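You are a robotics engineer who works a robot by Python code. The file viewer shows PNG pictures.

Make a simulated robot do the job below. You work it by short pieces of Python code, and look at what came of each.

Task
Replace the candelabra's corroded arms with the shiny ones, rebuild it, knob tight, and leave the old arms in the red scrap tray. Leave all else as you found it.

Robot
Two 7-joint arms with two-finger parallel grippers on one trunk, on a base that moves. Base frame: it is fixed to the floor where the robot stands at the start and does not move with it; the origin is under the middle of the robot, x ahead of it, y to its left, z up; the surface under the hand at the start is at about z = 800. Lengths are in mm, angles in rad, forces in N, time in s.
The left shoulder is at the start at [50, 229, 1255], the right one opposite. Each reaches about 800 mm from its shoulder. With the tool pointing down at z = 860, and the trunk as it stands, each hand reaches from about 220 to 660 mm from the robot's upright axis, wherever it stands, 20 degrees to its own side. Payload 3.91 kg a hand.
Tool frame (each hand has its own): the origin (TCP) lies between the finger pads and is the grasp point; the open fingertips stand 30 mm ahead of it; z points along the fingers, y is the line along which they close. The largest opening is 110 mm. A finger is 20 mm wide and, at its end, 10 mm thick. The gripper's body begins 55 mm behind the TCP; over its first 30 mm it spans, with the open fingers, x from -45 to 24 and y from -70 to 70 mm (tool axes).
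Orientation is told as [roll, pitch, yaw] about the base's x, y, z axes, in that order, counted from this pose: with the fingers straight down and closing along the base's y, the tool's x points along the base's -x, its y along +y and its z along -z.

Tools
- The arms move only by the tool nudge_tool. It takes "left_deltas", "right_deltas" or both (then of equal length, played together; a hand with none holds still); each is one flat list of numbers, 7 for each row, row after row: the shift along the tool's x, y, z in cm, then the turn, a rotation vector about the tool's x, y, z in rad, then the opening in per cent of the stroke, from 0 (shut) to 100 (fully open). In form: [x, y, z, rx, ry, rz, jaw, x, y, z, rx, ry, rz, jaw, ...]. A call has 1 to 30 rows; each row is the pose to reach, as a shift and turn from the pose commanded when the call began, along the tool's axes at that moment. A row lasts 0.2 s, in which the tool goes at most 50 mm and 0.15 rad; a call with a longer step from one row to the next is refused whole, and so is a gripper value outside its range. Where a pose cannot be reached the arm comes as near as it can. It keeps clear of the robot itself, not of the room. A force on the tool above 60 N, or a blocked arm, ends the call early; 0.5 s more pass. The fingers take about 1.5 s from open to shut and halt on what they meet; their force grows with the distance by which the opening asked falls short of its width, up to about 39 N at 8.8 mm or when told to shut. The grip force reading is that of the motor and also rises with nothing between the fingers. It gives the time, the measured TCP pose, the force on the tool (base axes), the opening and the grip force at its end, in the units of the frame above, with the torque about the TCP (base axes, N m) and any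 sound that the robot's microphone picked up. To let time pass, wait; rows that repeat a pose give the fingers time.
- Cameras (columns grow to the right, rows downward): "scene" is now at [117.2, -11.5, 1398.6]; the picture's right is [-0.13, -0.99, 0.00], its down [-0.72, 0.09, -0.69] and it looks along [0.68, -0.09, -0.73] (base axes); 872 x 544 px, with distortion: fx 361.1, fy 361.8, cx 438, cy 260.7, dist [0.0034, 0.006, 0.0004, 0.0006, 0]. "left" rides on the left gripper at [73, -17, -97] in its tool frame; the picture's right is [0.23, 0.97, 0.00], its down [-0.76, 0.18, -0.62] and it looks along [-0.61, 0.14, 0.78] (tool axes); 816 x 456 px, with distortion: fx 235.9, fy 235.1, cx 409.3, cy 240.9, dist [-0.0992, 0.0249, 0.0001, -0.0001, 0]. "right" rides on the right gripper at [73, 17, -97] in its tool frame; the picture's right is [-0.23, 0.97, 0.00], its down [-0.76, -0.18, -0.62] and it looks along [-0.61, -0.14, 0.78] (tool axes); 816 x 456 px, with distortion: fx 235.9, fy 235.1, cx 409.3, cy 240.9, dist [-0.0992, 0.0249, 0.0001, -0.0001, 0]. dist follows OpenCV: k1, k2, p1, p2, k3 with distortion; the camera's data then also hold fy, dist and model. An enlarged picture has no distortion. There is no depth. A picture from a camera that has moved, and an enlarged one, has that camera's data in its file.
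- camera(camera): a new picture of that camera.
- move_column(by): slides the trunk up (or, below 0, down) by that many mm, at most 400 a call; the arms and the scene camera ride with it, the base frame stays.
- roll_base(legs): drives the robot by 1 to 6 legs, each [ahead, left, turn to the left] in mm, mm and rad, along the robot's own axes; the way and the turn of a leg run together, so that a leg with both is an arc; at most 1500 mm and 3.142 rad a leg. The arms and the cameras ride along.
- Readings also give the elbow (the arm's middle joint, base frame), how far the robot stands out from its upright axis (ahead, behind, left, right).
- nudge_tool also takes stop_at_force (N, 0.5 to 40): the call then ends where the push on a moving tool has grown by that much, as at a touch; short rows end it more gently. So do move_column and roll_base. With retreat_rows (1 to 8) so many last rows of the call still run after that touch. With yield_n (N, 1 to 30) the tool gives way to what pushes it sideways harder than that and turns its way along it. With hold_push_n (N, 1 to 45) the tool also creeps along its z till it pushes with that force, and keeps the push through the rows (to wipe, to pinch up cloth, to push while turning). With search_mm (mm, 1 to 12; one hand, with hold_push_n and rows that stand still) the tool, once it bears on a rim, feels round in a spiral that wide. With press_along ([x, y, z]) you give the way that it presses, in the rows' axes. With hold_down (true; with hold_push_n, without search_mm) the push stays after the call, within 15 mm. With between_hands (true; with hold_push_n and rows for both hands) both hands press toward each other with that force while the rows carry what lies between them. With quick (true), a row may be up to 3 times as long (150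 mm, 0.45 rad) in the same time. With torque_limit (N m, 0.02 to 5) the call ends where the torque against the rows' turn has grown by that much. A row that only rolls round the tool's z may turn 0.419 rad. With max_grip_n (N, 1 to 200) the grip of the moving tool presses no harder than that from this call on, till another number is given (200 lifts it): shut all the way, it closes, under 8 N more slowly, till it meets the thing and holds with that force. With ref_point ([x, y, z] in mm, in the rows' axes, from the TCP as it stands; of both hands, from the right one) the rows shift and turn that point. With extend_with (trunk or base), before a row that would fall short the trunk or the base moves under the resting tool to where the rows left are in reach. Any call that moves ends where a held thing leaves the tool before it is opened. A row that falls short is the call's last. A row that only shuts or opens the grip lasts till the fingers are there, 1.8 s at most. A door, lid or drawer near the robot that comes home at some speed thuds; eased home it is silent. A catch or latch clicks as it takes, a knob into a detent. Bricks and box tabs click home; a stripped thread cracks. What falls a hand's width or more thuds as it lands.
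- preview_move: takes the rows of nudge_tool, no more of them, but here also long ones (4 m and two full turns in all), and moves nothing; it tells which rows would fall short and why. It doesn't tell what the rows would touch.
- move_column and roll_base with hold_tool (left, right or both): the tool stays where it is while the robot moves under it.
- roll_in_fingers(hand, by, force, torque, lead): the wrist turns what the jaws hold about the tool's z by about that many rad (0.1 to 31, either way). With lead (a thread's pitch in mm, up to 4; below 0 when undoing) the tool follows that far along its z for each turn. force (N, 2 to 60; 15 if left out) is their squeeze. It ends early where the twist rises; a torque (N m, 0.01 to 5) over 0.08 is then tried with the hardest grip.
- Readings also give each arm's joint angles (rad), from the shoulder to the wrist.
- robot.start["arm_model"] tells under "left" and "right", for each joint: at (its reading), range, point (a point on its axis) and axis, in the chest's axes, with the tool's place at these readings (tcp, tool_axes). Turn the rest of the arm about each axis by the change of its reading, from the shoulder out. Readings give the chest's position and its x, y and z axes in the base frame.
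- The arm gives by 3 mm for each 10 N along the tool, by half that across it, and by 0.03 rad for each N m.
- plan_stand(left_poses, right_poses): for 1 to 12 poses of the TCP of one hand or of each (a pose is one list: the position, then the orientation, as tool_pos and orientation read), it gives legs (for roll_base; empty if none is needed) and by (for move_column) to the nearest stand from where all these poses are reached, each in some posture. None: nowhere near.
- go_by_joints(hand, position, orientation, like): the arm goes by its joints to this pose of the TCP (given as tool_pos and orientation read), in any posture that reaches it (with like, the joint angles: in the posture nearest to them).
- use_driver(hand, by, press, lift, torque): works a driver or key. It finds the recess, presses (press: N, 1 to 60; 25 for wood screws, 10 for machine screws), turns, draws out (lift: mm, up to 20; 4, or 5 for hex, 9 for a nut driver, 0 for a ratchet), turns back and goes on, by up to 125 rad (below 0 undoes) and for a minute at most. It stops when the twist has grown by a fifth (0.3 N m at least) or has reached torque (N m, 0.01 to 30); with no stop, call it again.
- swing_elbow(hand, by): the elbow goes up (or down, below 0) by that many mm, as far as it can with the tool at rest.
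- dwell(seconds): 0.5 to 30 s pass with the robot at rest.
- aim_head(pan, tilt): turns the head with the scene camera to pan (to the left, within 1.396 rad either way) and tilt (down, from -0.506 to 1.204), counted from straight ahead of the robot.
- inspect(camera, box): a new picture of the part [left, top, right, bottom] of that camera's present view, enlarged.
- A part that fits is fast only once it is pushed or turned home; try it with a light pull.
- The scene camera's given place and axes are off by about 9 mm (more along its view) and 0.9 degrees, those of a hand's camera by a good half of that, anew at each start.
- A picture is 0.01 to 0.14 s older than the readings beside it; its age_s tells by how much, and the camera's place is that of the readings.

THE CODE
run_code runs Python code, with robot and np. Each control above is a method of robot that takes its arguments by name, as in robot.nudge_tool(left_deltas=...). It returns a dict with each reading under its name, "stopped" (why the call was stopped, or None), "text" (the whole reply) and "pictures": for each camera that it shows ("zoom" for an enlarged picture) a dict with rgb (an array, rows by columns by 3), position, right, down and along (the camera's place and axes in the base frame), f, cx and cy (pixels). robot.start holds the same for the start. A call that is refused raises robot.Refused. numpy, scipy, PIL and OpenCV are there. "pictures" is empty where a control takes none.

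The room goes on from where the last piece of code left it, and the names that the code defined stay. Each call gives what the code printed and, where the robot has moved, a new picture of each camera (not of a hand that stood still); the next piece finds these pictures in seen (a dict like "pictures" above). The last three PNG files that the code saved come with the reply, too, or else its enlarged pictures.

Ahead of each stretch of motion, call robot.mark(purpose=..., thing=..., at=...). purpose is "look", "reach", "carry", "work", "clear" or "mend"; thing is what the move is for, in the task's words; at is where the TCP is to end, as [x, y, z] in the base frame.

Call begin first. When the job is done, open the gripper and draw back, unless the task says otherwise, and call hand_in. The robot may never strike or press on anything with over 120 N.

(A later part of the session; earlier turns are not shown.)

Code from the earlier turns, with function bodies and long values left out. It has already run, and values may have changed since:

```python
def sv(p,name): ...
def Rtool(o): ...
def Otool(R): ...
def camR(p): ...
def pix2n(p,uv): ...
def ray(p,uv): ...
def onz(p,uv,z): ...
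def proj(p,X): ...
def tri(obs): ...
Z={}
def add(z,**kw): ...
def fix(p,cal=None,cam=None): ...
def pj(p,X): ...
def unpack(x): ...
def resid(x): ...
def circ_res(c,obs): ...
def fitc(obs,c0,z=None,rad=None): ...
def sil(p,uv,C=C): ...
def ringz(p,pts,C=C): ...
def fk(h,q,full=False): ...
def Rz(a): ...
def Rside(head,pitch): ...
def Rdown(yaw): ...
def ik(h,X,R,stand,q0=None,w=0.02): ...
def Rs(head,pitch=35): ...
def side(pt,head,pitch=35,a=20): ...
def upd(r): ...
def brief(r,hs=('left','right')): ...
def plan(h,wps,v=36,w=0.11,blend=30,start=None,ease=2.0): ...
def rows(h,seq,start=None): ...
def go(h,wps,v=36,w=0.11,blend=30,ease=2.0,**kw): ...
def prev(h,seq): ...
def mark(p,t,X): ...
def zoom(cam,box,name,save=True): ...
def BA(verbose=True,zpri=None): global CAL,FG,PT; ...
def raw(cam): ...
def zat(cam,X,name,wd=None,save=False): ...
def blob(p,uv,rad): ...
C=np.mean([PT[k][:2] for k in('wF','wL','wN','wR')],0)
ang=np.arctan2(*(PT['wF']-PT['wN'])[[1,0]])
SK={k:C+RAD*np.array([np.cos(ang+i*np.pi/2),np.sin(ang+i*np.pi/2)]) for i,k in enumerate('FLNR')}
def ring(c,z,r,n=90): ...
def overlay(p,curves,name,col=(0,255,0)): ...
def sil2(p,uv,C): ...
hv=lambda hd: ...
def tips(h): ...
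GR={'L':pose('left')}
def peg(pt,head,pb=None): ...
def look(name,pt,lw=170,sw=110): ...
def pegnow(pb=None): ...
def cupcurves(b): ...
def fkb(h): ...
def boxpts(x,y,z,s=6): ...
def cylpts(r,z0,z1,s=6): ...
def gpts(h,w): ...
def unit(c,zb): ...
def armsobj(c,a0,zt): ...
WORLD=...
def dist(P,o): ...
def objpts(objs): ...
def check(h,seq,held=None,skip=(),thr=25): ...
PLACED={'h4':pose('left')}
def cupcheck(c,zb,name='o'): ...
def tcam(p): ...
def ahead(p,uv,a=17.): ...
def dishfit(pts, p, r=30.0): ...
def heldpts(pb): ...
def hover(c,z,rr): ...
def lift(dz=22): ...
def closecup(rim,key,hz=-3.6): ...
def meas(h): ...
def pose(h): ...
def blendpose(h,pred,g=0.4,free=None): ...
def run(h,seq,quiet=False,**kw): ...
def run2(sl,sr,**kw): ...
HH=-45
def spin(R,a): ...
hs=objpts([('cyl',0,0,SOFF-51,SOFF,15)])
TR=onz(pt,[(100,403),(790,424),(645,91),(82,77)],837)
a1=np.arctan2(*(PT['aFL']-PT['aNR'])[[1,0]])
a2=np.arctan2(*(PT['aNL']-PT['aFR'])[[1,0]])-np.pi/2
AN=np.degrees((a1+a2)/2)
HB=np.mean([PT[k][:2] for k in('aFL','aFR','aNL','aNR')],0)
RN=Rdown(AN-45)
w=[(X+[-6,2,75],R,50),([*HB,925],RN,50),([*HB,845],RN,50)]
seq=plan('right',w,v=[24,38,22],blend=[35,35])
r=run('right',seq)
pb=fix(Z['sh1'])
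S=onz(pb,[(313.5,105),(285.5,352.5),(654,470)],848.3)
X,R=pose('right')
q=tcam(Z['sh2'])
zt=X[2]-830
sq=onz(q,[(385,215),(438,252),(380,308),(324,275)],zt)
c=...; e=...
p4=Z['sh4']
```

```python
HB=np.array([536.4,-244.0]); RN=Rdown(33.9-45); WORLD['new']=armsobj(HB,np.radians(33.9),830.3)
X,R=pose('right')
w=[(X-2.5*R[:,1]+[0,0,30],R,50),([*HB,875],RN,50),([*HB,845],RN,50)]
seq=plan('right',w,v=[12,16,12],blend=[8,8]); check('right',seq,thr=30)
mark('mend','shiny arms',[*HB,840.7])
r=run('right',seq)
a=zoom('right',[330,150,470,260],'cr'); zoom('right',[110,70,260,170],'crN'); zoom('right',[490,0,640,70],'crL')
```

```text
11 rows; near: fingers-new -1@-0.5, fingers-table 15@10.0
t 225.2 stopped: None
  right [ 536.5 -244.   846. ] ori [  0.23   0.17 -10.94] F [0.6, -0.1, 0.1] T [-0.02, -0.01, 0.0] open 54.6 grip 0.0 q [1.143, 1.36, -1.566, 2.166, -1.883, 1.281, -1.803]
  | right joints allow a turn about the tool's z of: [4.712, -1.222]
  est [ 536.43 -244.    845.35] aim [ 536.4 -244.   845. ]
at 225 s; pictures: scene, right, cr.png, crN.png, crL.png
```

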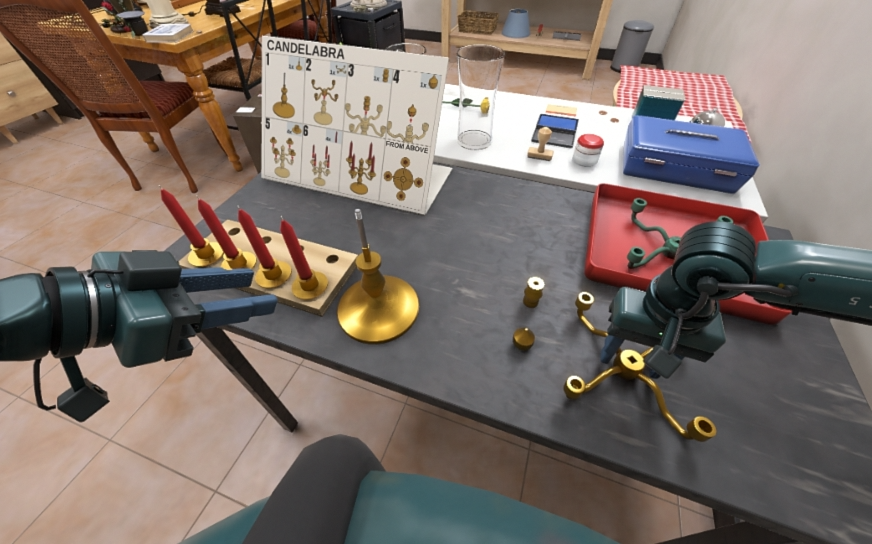

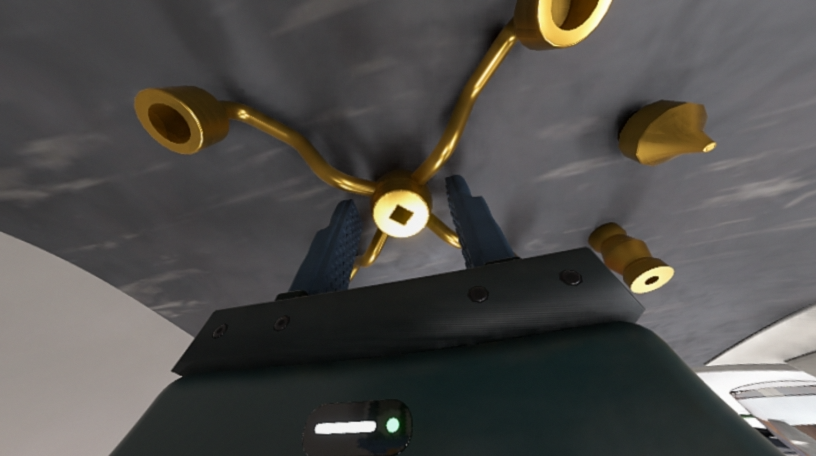

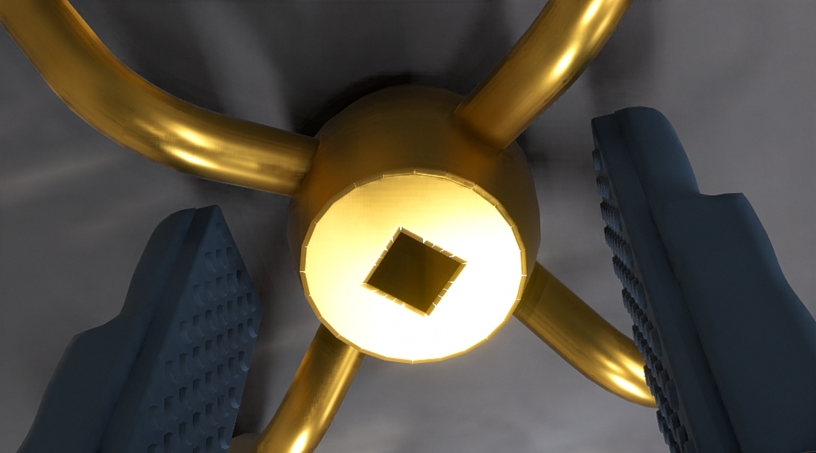

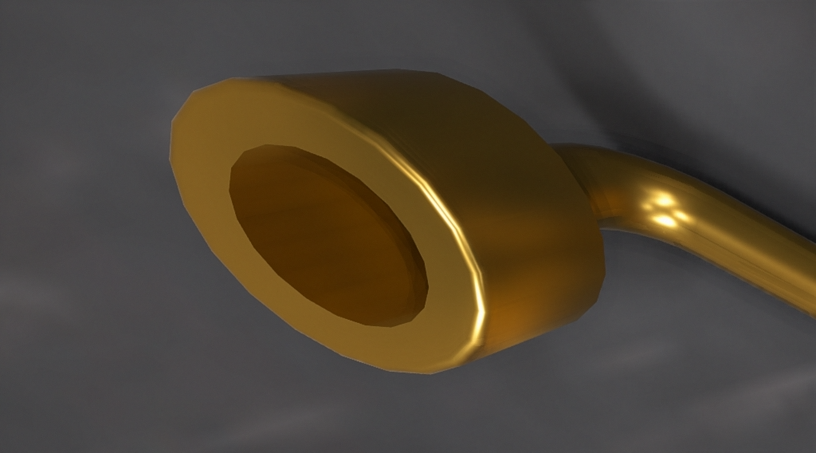

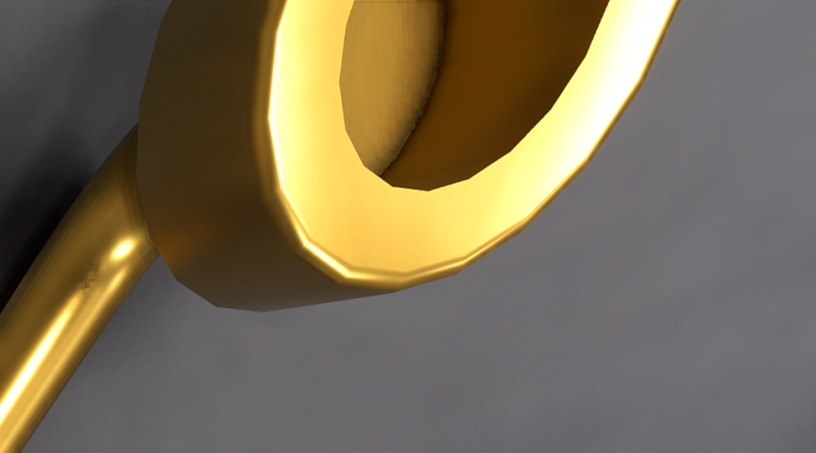

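```python
co=onz(tcam(Z['old1']),[(403,334),(464,366),(429,414),(369,385)],10.7); print('old',co.mean(0),np.linalg.norm(co[0]-co[2]),np.linalg.norm(co[1]-co[3]))
X,R=pose('right'); cn=onz(tcam(Z['cr']),[(401,228),(467,263),(427,317),(362,286)],X[2]-830); print('new',cn.mean(0))
d=cn.mean(0)-co.mean(0); Xs=X+R@[d[0],d[1],0]; Xs[2]=840.7
r=run('right',[((X+Xs)/2,R,48),(Xs,R,44),(Xs,R,0)]); GR['new']=pose('right')
X,R=pose('right'); WORLD.pop('new')
hn=(objpts(armsobj(HB,np.radians(33.9),830.3))-X)@R
XA,RA=GR['old']; XA=np.array([585.3,143.7,960.2])
w=[(X+[0,0,120],R),([560,-110,1070],Rdown(-20)),(XA+[0,0,112],RA),(XA+[0,0,100],RA)]
seq=plan('right',w,v=[22,26,26,8],blend=[50,60,6]); check('right',seq,hn,thr=60); prev('right',seq)
zoom('right',[330,150,470,260],'newH'); zoom('right',[110,70,250,170],'newN',True)
```

```text
old [-0.47  0.16 10.7 ] 13.70332253670874 13.605714161344789
new [-0.28 -0.16 15.35]
t 226.4 stopped: None
  right [ 535.7 -244.   840.9] ori [  0.11   0.17 -10.94] F [0.2, -0.7, 0.0] T [-0.06, 0.01, -0.06] open 34.8 grip 38.9 q [1.134, 1.354, -1.571, 2.159, -1.892, 1.271, -1.801]
  | right joints allow a turn about the tool's z of: [4.712, -1.222]
  est [ 536.01 -244.18  840.77] aim [ 536.18 -244.28  840.7 ]
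25 rows; near: held-table 3@-0.5, fingers-table 13@-0.5, held-col 15@24.0, fingers-col 20@24.0, held-spacer 50@-0.5, held-h1 55@24.0
25 rows: every row is in reach
at 226 s; pictures: scene, right, newH.png, newN.png
```

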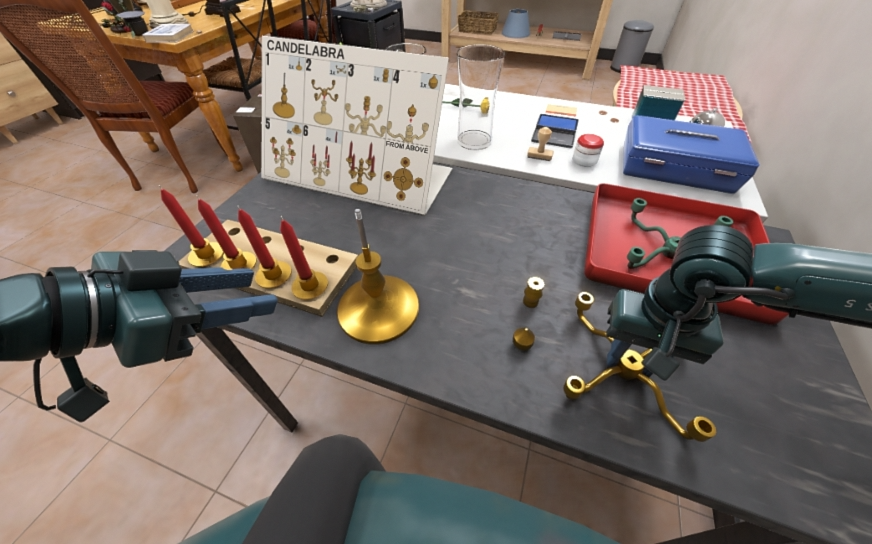

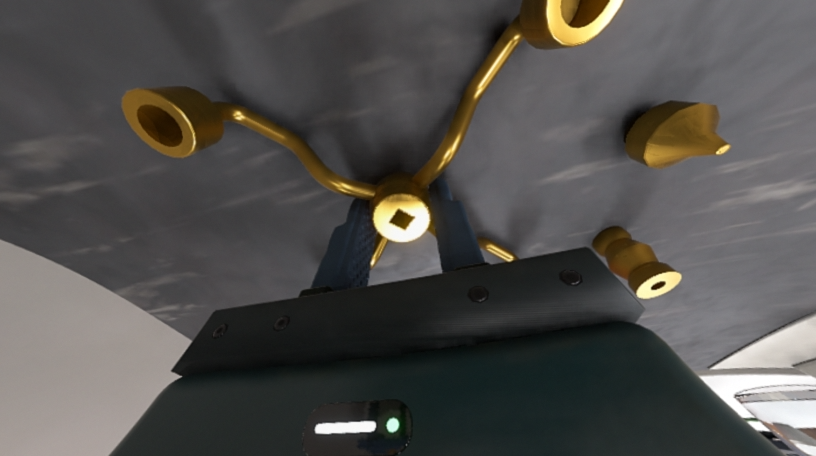

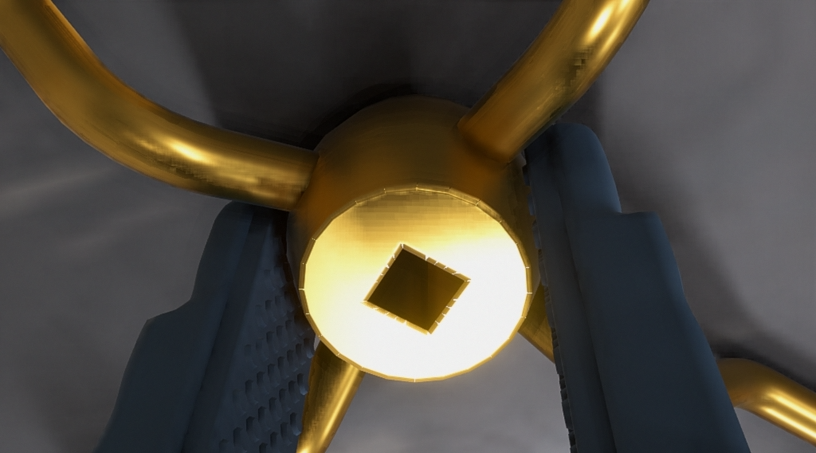

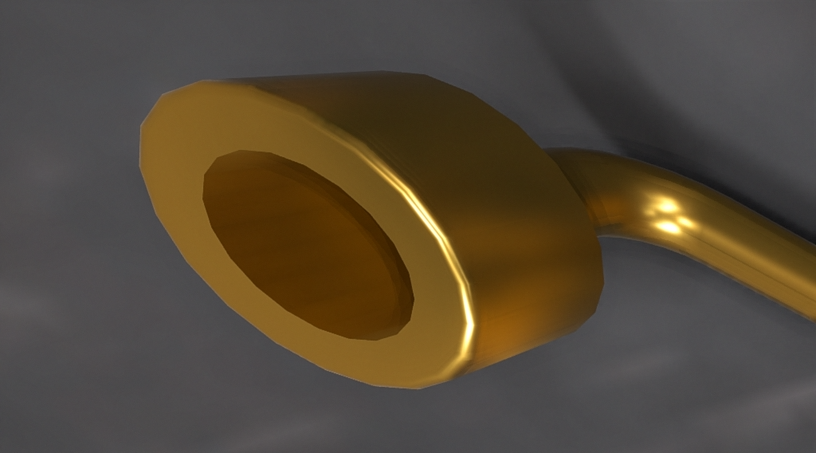

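```python
w=[(X+[0,0,130],R),([560,-110,1085],Rdown(-20)),(XA+[0,0,126],RA),(XA+[0,0,100],RA)]
seq=plan('right',w,v=[24,26,24,9],blend=[50,60,10]); check('right',seq,hn,thr=60)
mark('carry','shiny arms',XA)
r=run('right',seq)
zoom('right',[330,130,470,240],'new1'); zat('scene',[*C,975],'new2',190,True); zoom('left',[370,200,430,262],'new3')
```

```text
28 rows; near: held-table 3@-0.5, fingers-table 14@-0.5, held-col 15@27.0, fingers-col 20@27.0, held-spacer 50@-0.5, held-h1 55@27.0
t 232.3 stopped: None
  right [ 586.   144.5 1058. ] ori [ -0.11  -0.23 -32.77] F [-0.3, 0.2, -5.8] T [0.01, -0.04, 0.0] open 34.8 grip 38.9 q [1.716, 0.077, -1.487, 1.239, -1.466, 1.71, -1.1]
  | right joints allow a turn about the tool's z of: [4.189, -1.745]
  est [ 585.72  144.18 1058.88] aim [ 585.3  143.7 1060.2]
at 232 s; pictures: scene, right, new1.png, new2.png, new3.png
```

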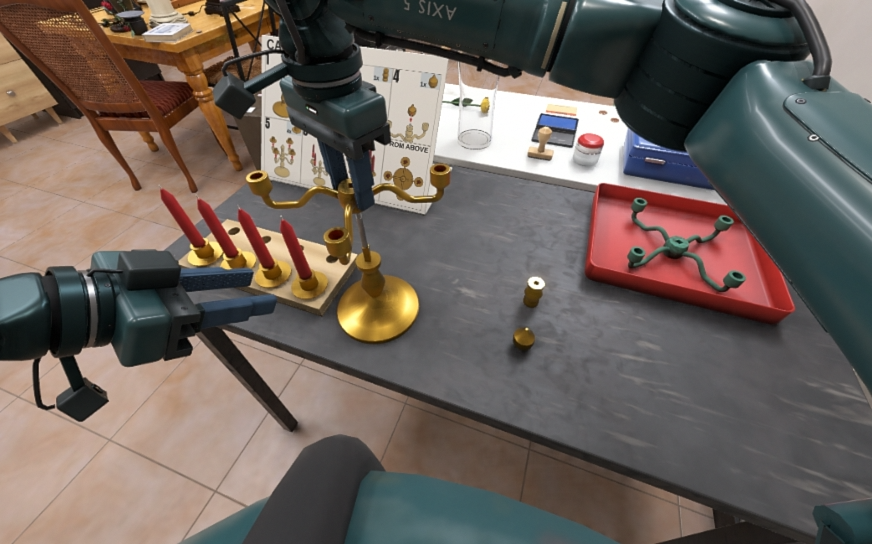

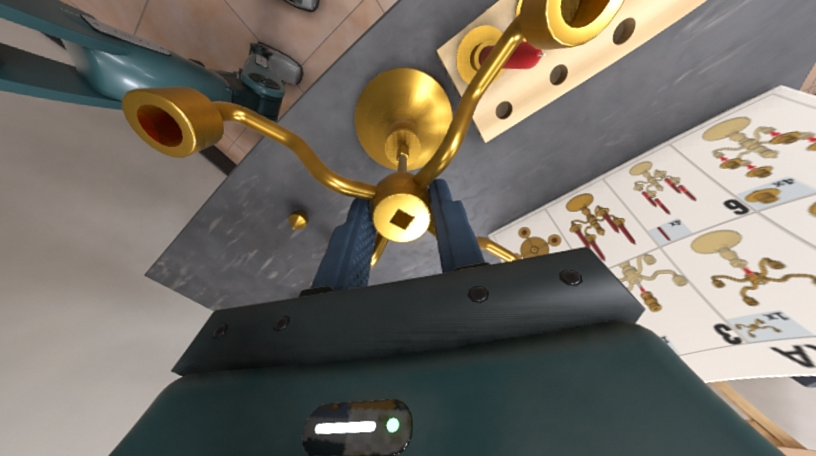

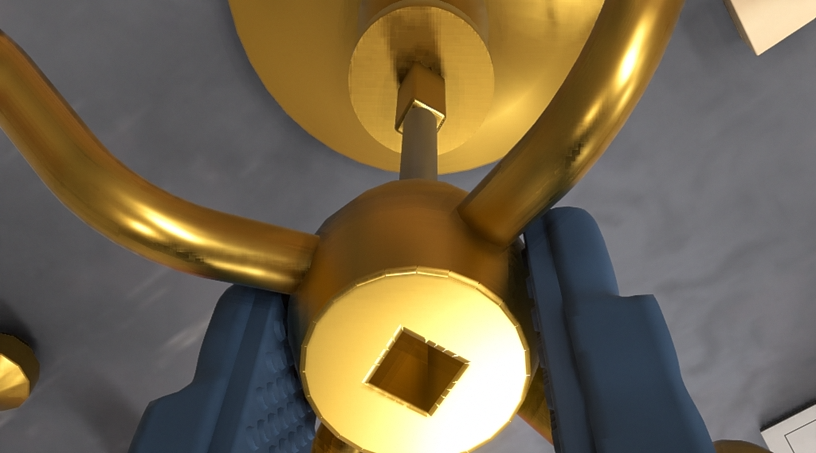

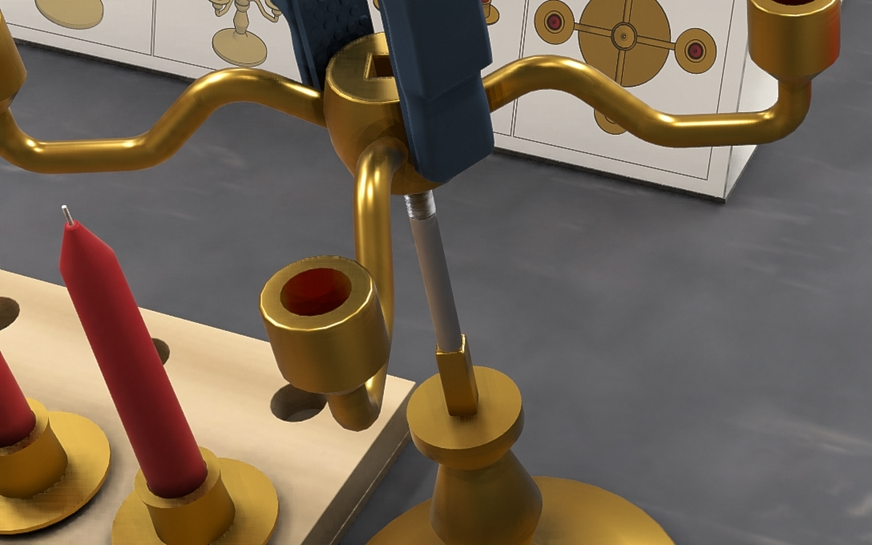

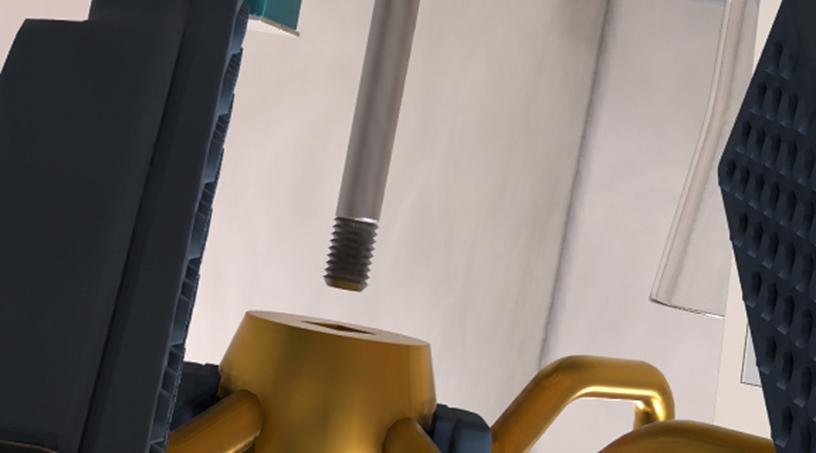

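```python
X,R=pose('right')
r=go('right',[(X+[-0.1,-0.2,-20],R),(np.r_[585.4,143.6,1000],RA),(np.r_[585.4,143.6,956],RA)],v=[5,8,5],blend=5,stop_at_force=7)
zoom('right',[330,130,470,240],'new1'); zat('scene',[*C,950],'new2',190,True); zoom('left',[340,135,470,245],'new3')
```

```text
t 237.5 stopped: stopped in row 20 (right hand): the force on the tool changed by as much as was asked; the commanded pose now lies on the row's line, as far along as the tool got
  right [585.3 143.9 961.2] ori [ -0.11  -0.23 -32.77] F [-0.8, -1.1, -4.4] T [0.01, 0.01, -0.01] open 34.8 grip 39.2 q [1.56, 0.096, -1.587, 1.292, -1.58, 1.555, -1.08]
  | right joints allow a turn about the tool's z of: [4.014, -1.92]
  | stopped in row 20 (right hand): the force on the tool changed by as much as was asked; the commanded pose now lies on the row's line, as far along as the tool got
  est [585.37 143.7  961.2 ] aim [585.4 143.6 956. ]
at 238 s; pictures: scene, right, new1.png, new2.png, new3.png
```

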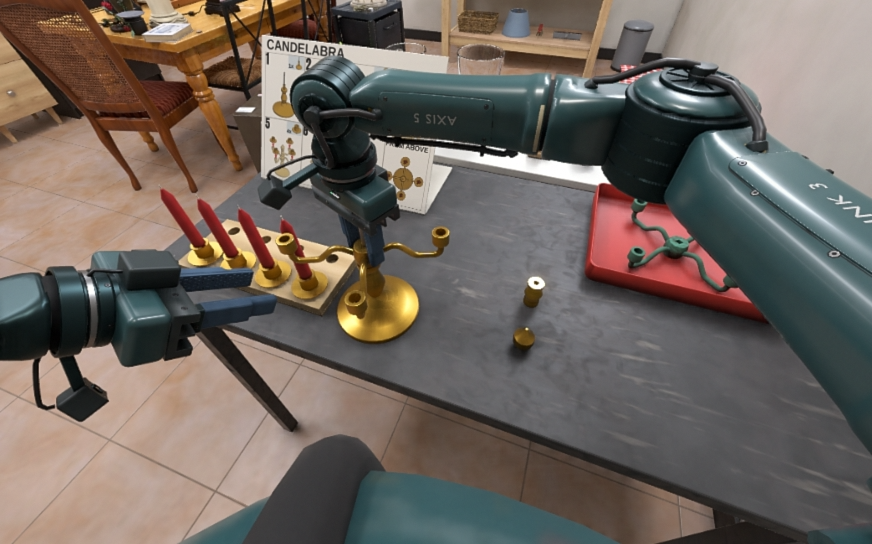

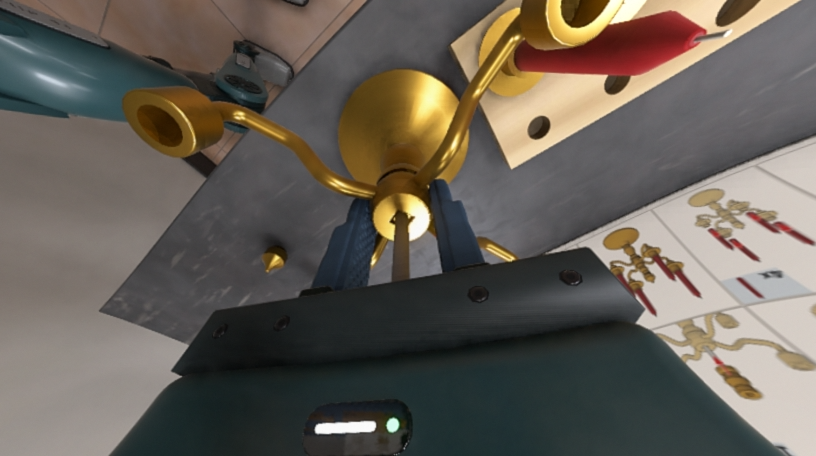

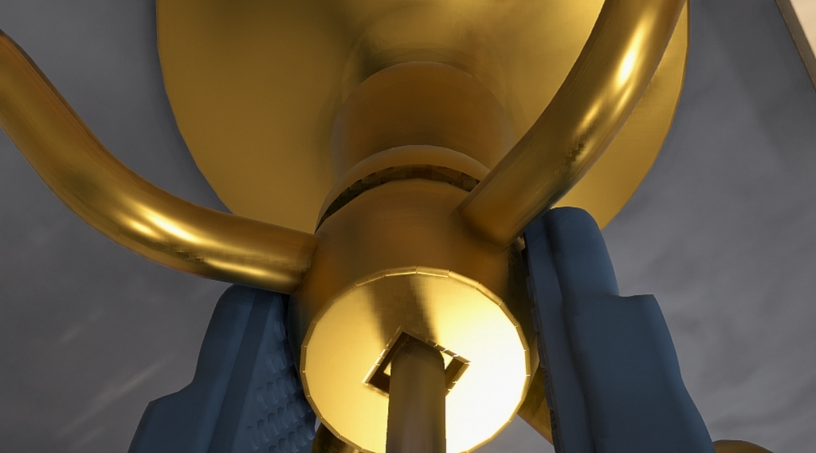

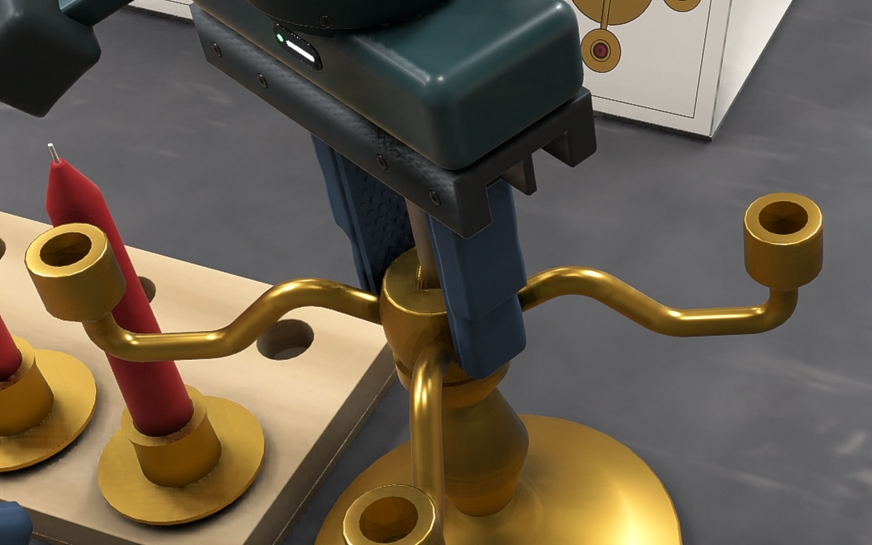

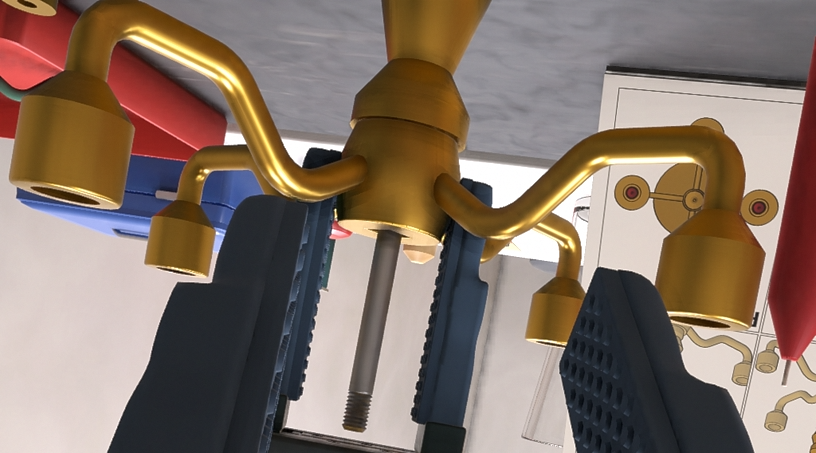

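```python
WORLD['new']=armsobj(C,ang,949.5); WORLD['col']=[('cyl',*C,949,1012,4)]
X,R=pose('right')
mark('clear','shiny arms on the base',X+[0,0,100])
r=run('right',[(X,R,48)],quiet=True)
Xs,Rs_=PLACED['spacer']
w=[(X+[0,0,112],R,48),([Xs[0]-8,Xs[1]+30,1050],Rs_,44),(Xs+[0,0,100],Rs_,44),(Xs+[0,0,1],Rs_,44)]
sr=plan('right',w,v=[24,32,30,19],blend=[20,60,30]); check('right',sr,thr=30)
Xh,Rh=PLACED['hold']; Xl,Rl=pose('left')
sl=[(Xl,Rl,40)]*8+plan('left',[(Xh-45*hv(HH)+[0,0,4],Rh),(Xh,Rh)],v=[20,14],blend=25); check('left',sl,thr=30)
mark('reach','spacer',Xs)
r=run2(sl,sr)
a=zat('left',[*SK['N'],960],'cl',150); overlay(a,[ring(SK['N'],968.3,11.7)]+tips('left'),'ol')
zoom('right',[330,150,470,260],'cr')
```

```text
22 rows; near: fingers-new 6@0.0, body-col 7@-0.5, fingers-spacer 9@21.0, fingers-base 17@-0.5, fingers-col 22@3.5
17 rows; near: fingers-new 10@15.0
t 242.9 stopped: None
  left [473.2 133.2 971.8] head -45.1 pitch 35.0 roll -0.1 F [1.0, 0.3, -0.4] T [-0.01, 0.04, 0.0] open 44.4 grip 0.0 q [0.536, 0.803, -0.75, 2.36, 0.981, -1.014, 0.086]
  right [ 640.4 -110.6  866.4] ori [  0.    -0.11 -32.6 ] F [0.2, 0.4, 0.4] T [0.03, 0.0, 0.01] open 48.8 grip 0.1 q [1.365, 0.833, -1.618, 1.714, -1.74, 1.393, -1.379]
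  | left joints allow a turn about the tool's z of: [5.061, -3.491]
  | right joints allow a turn about the tool's z of: [4.363, -1.571]
  est [472.94 133.02 971.67] [ 640.29 -110.35  866.72] aim [472.55 132.76 971.47] [ 640.12 -109.98  867.2 ]
at 243 s; pictures: scene, right, left, ol.png, cr.png
```

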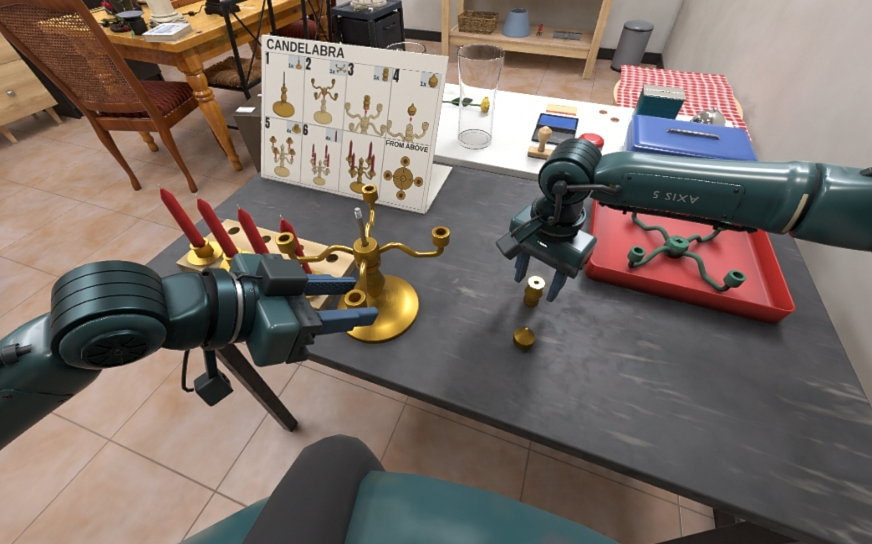

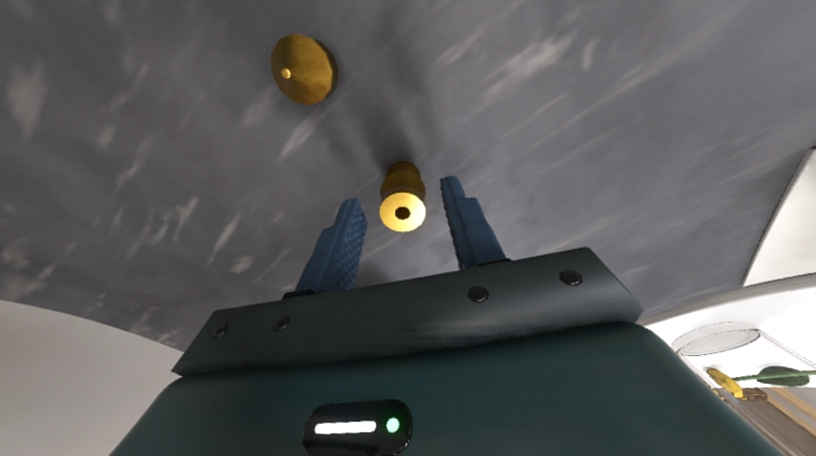

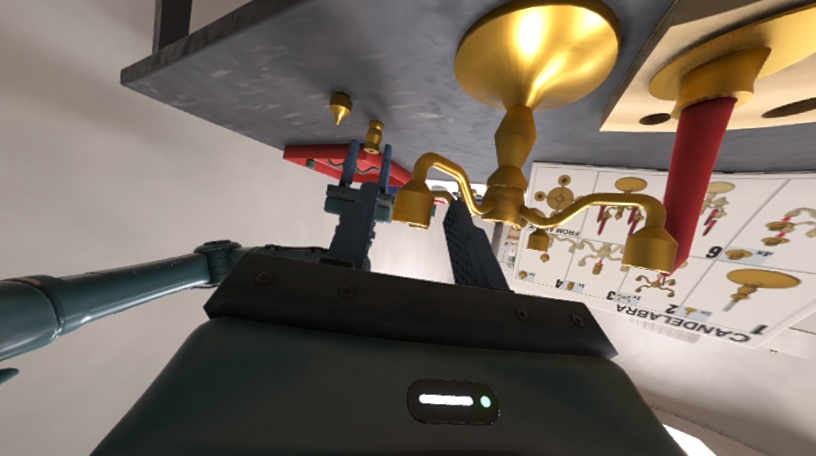

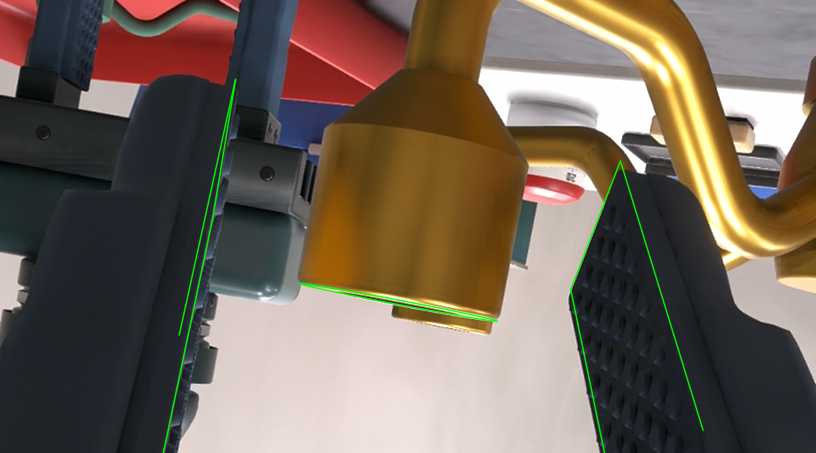

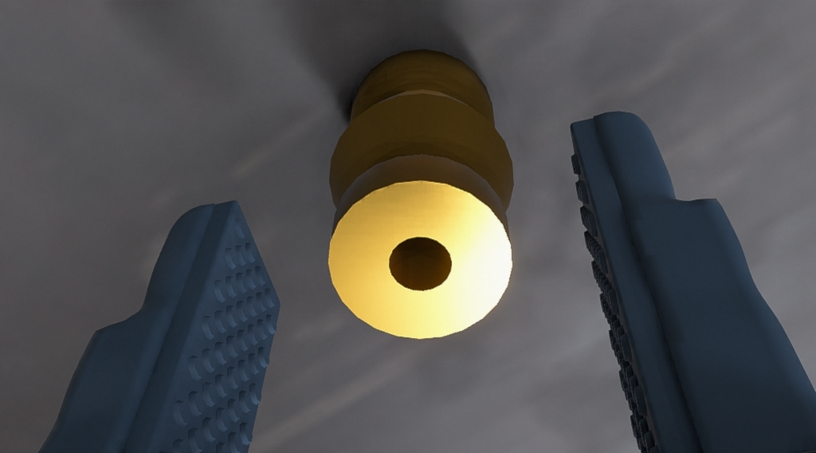

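```python
X,R=pose('right'); Xl,Rl=pose('left')
co=onz(tcam(Z['sp1']),(415.5,351.5),15.6)[0]; cn=onz(tcam(Z['cr']),(420.5,263.5),X[2]-850.6)[0]; print(co,cn)
sock=ahead(Z['cl'],[(299,283),(499,320)]).mean(0); print(sock)
Xs=X+R@[cn[0]-co[0],cn[1]-co[1],0]; Xs[2]=866.2; Xl2=Xl+(sock[1]-0.9)*Rl[:,1]
r=run2([(Xl2,Rl,32),(Xl2,Rl,0),(Xl2,Rl,0),(Xl2,Rl,0)],[(Xs,R,38),(Xs,R,0),(Xs,R,0),(Xs,R,0)])
WORLD.pop('spacer')
X,R=pose('right'); XS,RS=GR['spacer']; XS=np.array([585.6,143.6,1015.6])
w=[(X+[0,0,120],R),([625,-50,1105],RS),(XS+[0,0,92],RS),(XS+[0,0,69],RS)]
seq=plan('right',w,v=[26,30,26,9],blend=[50,60,10]); check('right',seq,hs,thr=40)
if 23<r['right_opening']<29 and r['right_grip_force']>20:
    mark('carry','spacer',XS)
    r=run('right',seq)
    zoom('right',[330,130,470,240],'sq1'); zat('scene',[*C,1000],'sq2',150,True)
```

```text
[ 0.37  0.2  15.6 ] [ 0.78  1.01 16.12]
[-6.69  0.3  16.07]
t 244.1 stopped: None
  left [473.1 133.1 971.7] head -45.1 pitch 35.0 roll -0.1 F [0.1, -0.5, -0.4] T [-0.02, 0.01, 0.0] open 23.4 grip 39.5 q [0.536, 0.803, -0.75, 2.36, 0.981, -1.014, 0.086]
  right [ 638.6 -110.2  864. ] ori [  0.    -0.11 -32.6 ] F [0.7, -0.6, 0.0] T [0.0, 0.0, -0.02] open 26.3 grip 39.1 q [1.363, 0.831, -1.62, 1.712, -1.742, 1.391, -1.375]
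  | left joints allow a turn about the tool's z of: [5.061, -3.491]
  | right joints allow a turn about the tool's z of: [4.363, -1.571]
  est [472.87 132.9  971.69] [ 639.31 -109.9   864.88] aim [472.51 132.6  971.67] [ 640.38 -109.45  866.2 ]
21 rows; near: held-table 2@-0.5, held-col 12@20.0, fingers-table 38@-0.5
t 248.6 stopped: None
  right [ 586.8  144.2 1085.4] ori [  0.23   0.29 -32.6 ] F [0.4, 0.2, -1.0] T [0.01, 0.0, 0.05] open 26.3 grip 39.6 q [1.791, 0.077, -1.515, 1.213, -1.388, 1.709, -1.122]
  | right joints allow a turn about the tool's z of: [4.189, -1.745]
  est [ 586.32  143.96 1085.08] aim [ 585.6  143.6 1084.6]
at 249 s; pictures: scene, right, left, sq1.png, sq2.png
```

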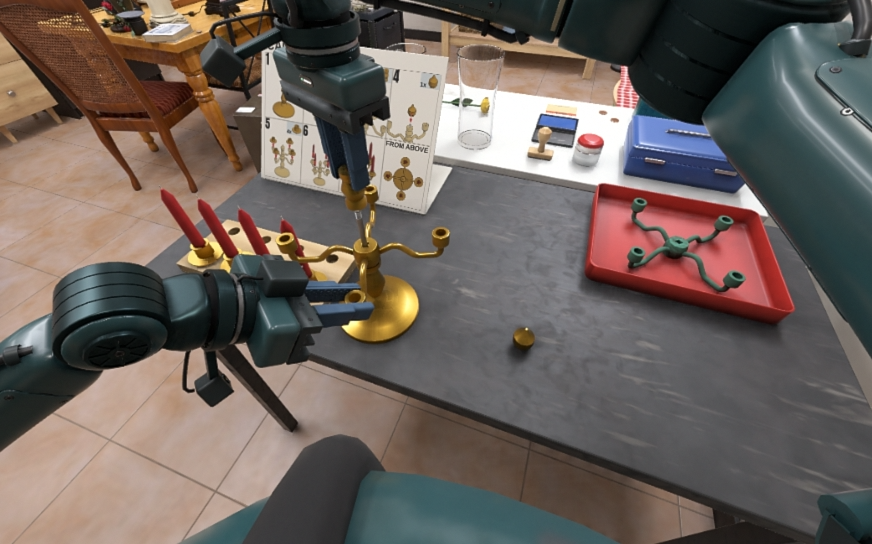

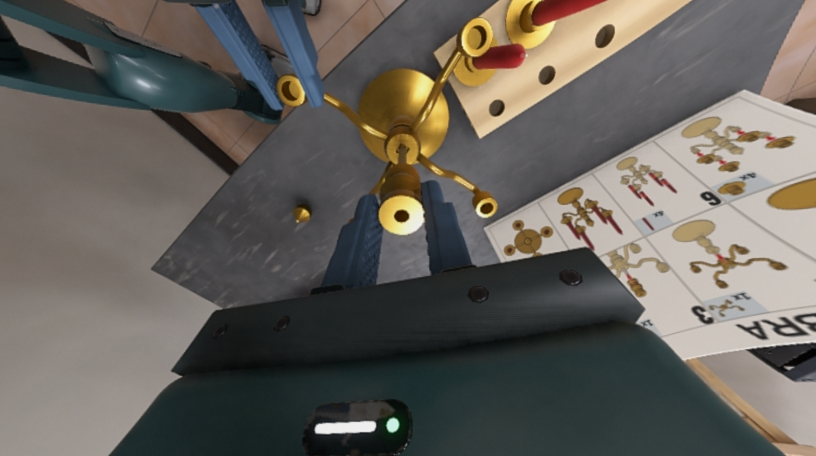

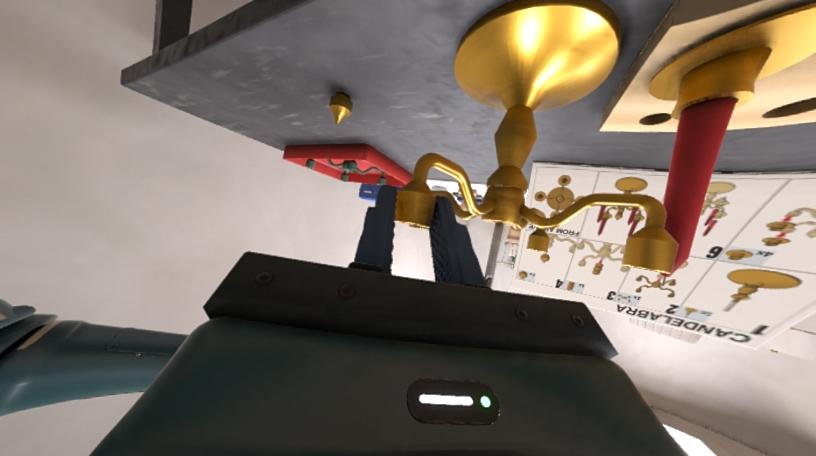

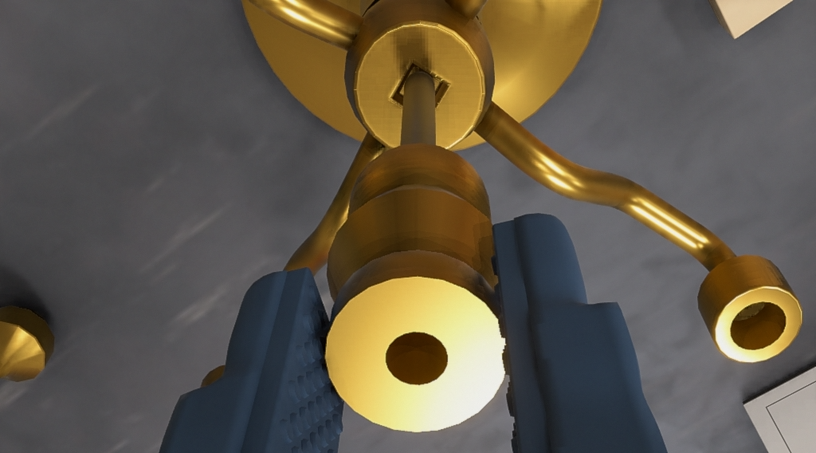

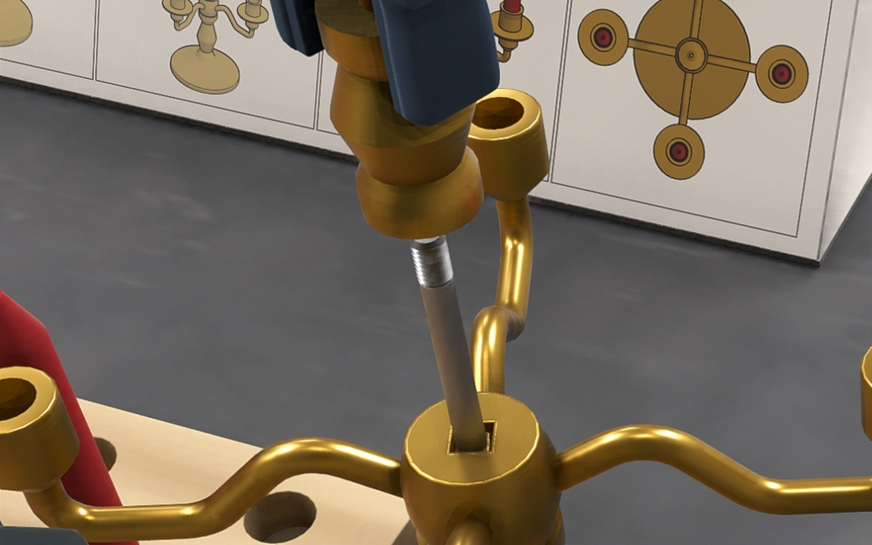

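```python
X,R=pose('right')
def hubc(p,pts,zt): return fitc([(tcam(p),pts)],[0,0,zt,16],z=zt)[0]
h0=hubc(Z['sp1'],[(360,85),(375,42),(425,17),(475,42),(491,85),(475,127),(378,127)],1089.4-949.5)
h1=hubc(Z['sq1'],[(355,87),(372,42),(420,21),(468,42),(486,87),(470,128),(372,131)],X[2]-949.5)
print(h0,h1)
print('sq',onz(tcam(Z['sp1']),[(419,60),(452,79),(401,93)],139.9),onz(tcam(Z['sq1']),[(413,64),(448,83),(391,98)],X[2]-949.5))
t0=fitc([(tcam(Z['sp1']),[(326,348),(350,295),(415,270),(480,294),(503,345),(480,400),(415,425),(350,402)])],[0,0,15,13],rad=13.0)[0]
t1=fitc([(tcam(Z['sq1']),[(326,355),(350,302),(416,277),(481,301),(505,352),(482,406),(417,432),(350,409)])],[0,0,15,13],rad=13.0)[0]
print(t0,t1)
for zz in(15.6,14.5): print(zz,onz(tcam(Z['sq1']),(416.5,358),zz))
print('bottom arc',onz(tcam(Z['sp1']),(420,140),66.1),onz(tcam(Z['sq1']),(420,145),65.2))
print(np.degrees(Otool(R)),np.degrees(Otool(GR['spacer'][1])),Z['sp1']['poses']['right'][0])
```

```text
[ -0.73   0.78 139.9   15.97] [  0.11  -0.36 135.58  15.73]
sq [[  5.7    0.72 139.9 ]
 [ -0.53   7.5  139.9 ]
 [ -0.83  -5.57 139.9 ]] [[  6.3   -0.56 135.58]
 [  0.04   6.56 135.58]
 [ -0.14  -7.8  135.58]]
[-0.85 -0.26 17.46 13.  ] [-1.14 -0.2  15.99 13.  ]
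15.6 [[-0.72  0.06 15.6 ]]
14.5 [[-0.05  0.25 14.5 ]]
bottom arc [[12.17  3.38 66.1 ]] [[11.62  3.25 65.2 ]]
[  0.06   0.12 -32.62] [ -0.03   0.03 -32.63] [ 585.78  143.53 1089.47]
at 249 s; pictures: none, as the robot has not moved
```

```python
X,R=pose('right'); d=np.array([-1.1,-0.5,0])
r=go('right',[(X+d+[0,0,-3],R),(X+d+[0,0,-16],R),(X+d+[0,0,-60],R),(X+d+[0,0,-76],R)],v=[3,4,7,5],blend=1.5,stop_at_force=5)
zoom('right',[330,130,470,240],'sq1'); zat('scene',[*C,985],'sq2',150,True); zoom('left',[460,170,560,290],'sq3')
```

```text
t 252.8 stopped: stopped in row 16 (right hand): the force on the tool changed by as much as was asked; the commanded pose now lies on the row's line, as far along as the tool got
  right [ 585.2  143.  1016. ] ori [  0.23   0.29 -32.6 ] F [0.6, -0.1, -2.0] T [0.0, -0.02, 0.02] open 26.3 grip 39.4 q [1.679, 0.099, -1.58, 1.285, -1.464, 1.597, -1.091]
  | right joints allow a turn about the tool's z of: [4.189, -1.92]
  | stopped in row 16 (right hand): the force on the tool changed by as much as was asked; the commanded pose now lies on the row's line, as far along as the tool got
  est [ 585.21  143.3  1016.  ] aim [ 585.22  143.46 1009.08]
at 253 s; pictures: scene, right, sq1.png, sq2.png, sq3.png
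```

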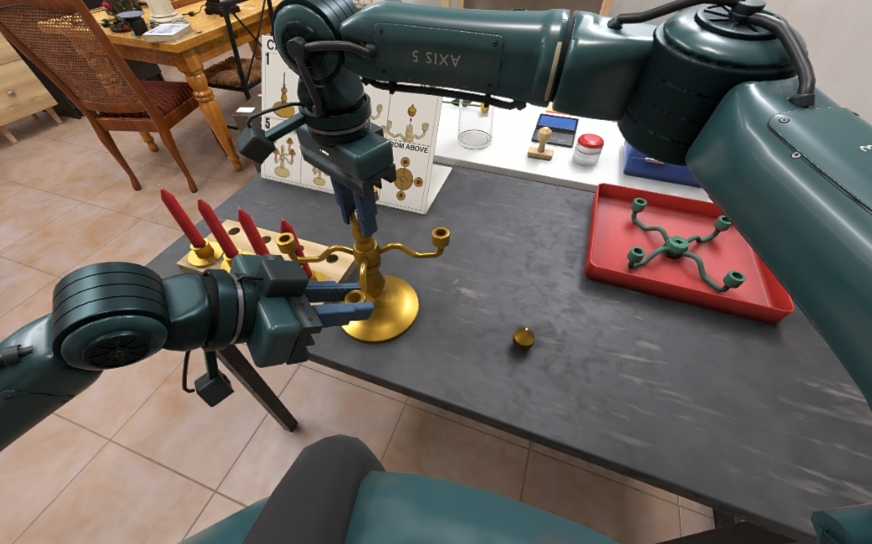

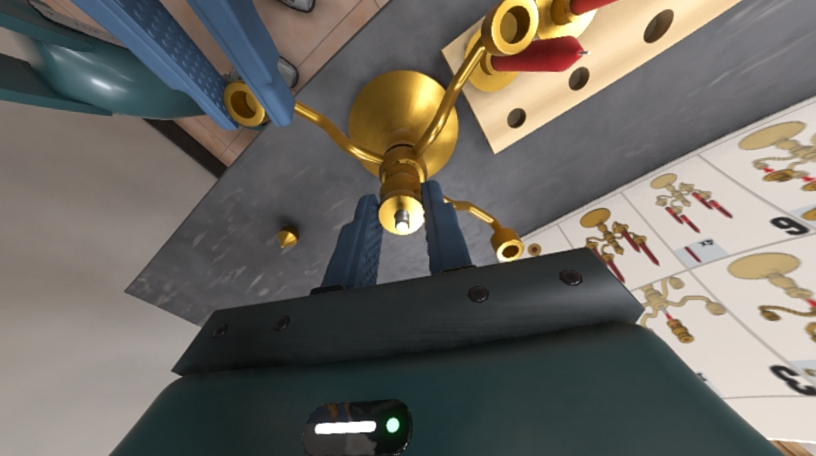

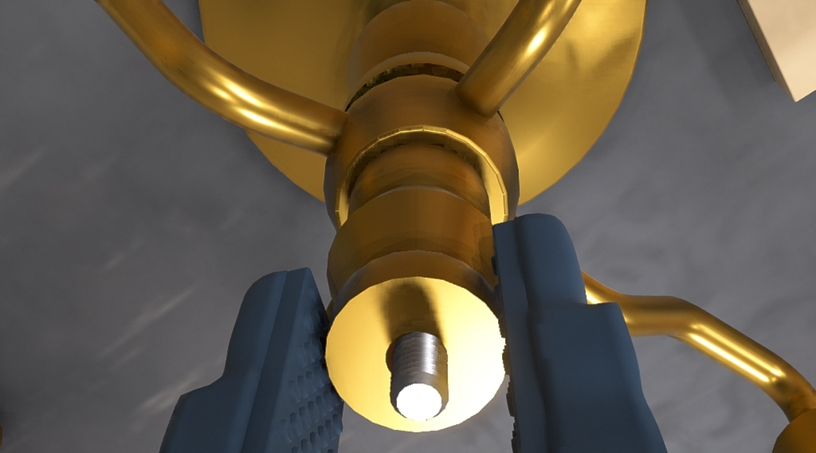

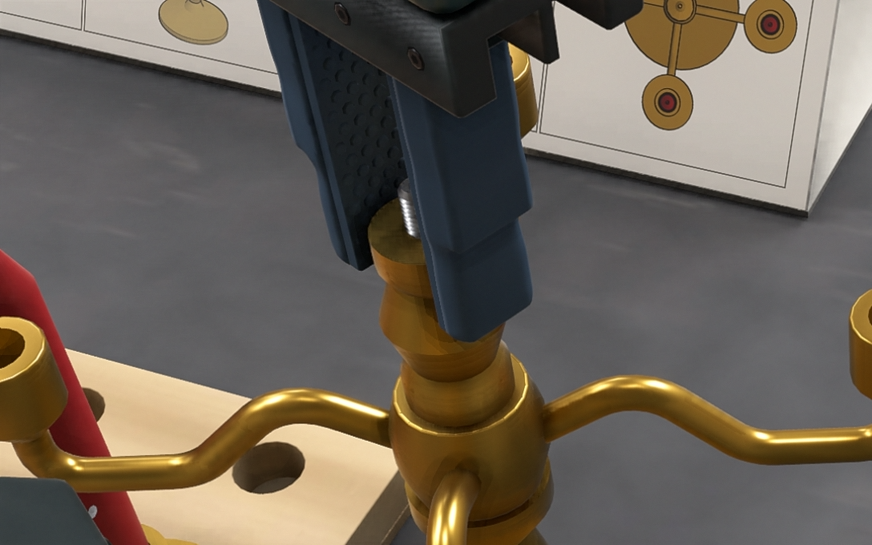

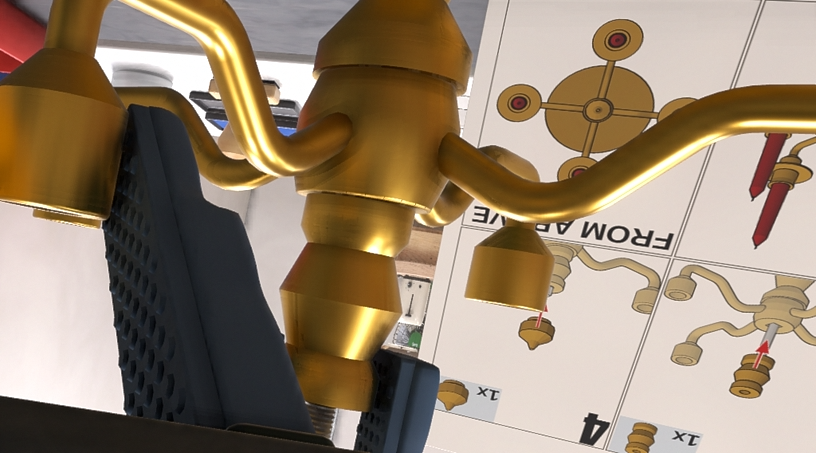

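```python
WORLD['col']=[('cyl',*C,949,1000,15),('cyl',*C,1000,1012,4)]
X,R=pose('right'); SEAT=(X,R)
mark('clear','spacer on the rod',X+[0,0,50])
r=run('right',[(X,R,42)],quiet=True)
Xk,Rk=PLACED['knob']
w=[(X+[0,0,58],R,44),([Xk[0]+5,Xk[1]+30,1040],Rk,46),(Xk+[0,0,110],Rk,46),(Xk+[0,0,0],Rk,46)]
sr=plan('right',w,v=[22,32,30,19],blend=[20,60,30]); check('right',sr,thr=30)
mark('reach','knob',Xk)
r=run('right',sr)
zoom('right',[330,150,470,260],'cr')
```

```text
20 rows; near: fingers-table 6@19.0, fingers-col 7@-0.5, fingers-knob 9@19.0
t 257.9 stopped: None
  right [556.2 -95.5 835.4] ori [ -0.23  -0.11 -32.09] F [-0.2, 0.6, 0.7] T [-0.04, 0.01, 0.0] open 50.4 grip 0.1 q [1.351, 0.836, -1.765, 1.967, -1.852, 1.309, -1.103]
  | right joints allow a turn about the tool's z of: [4.189, -1.92]
  est [556.02 -95.25 835.72] aim [555.75 -94.87 836.2 ]
at 258 s; pictures: scene, right, cr.png
```

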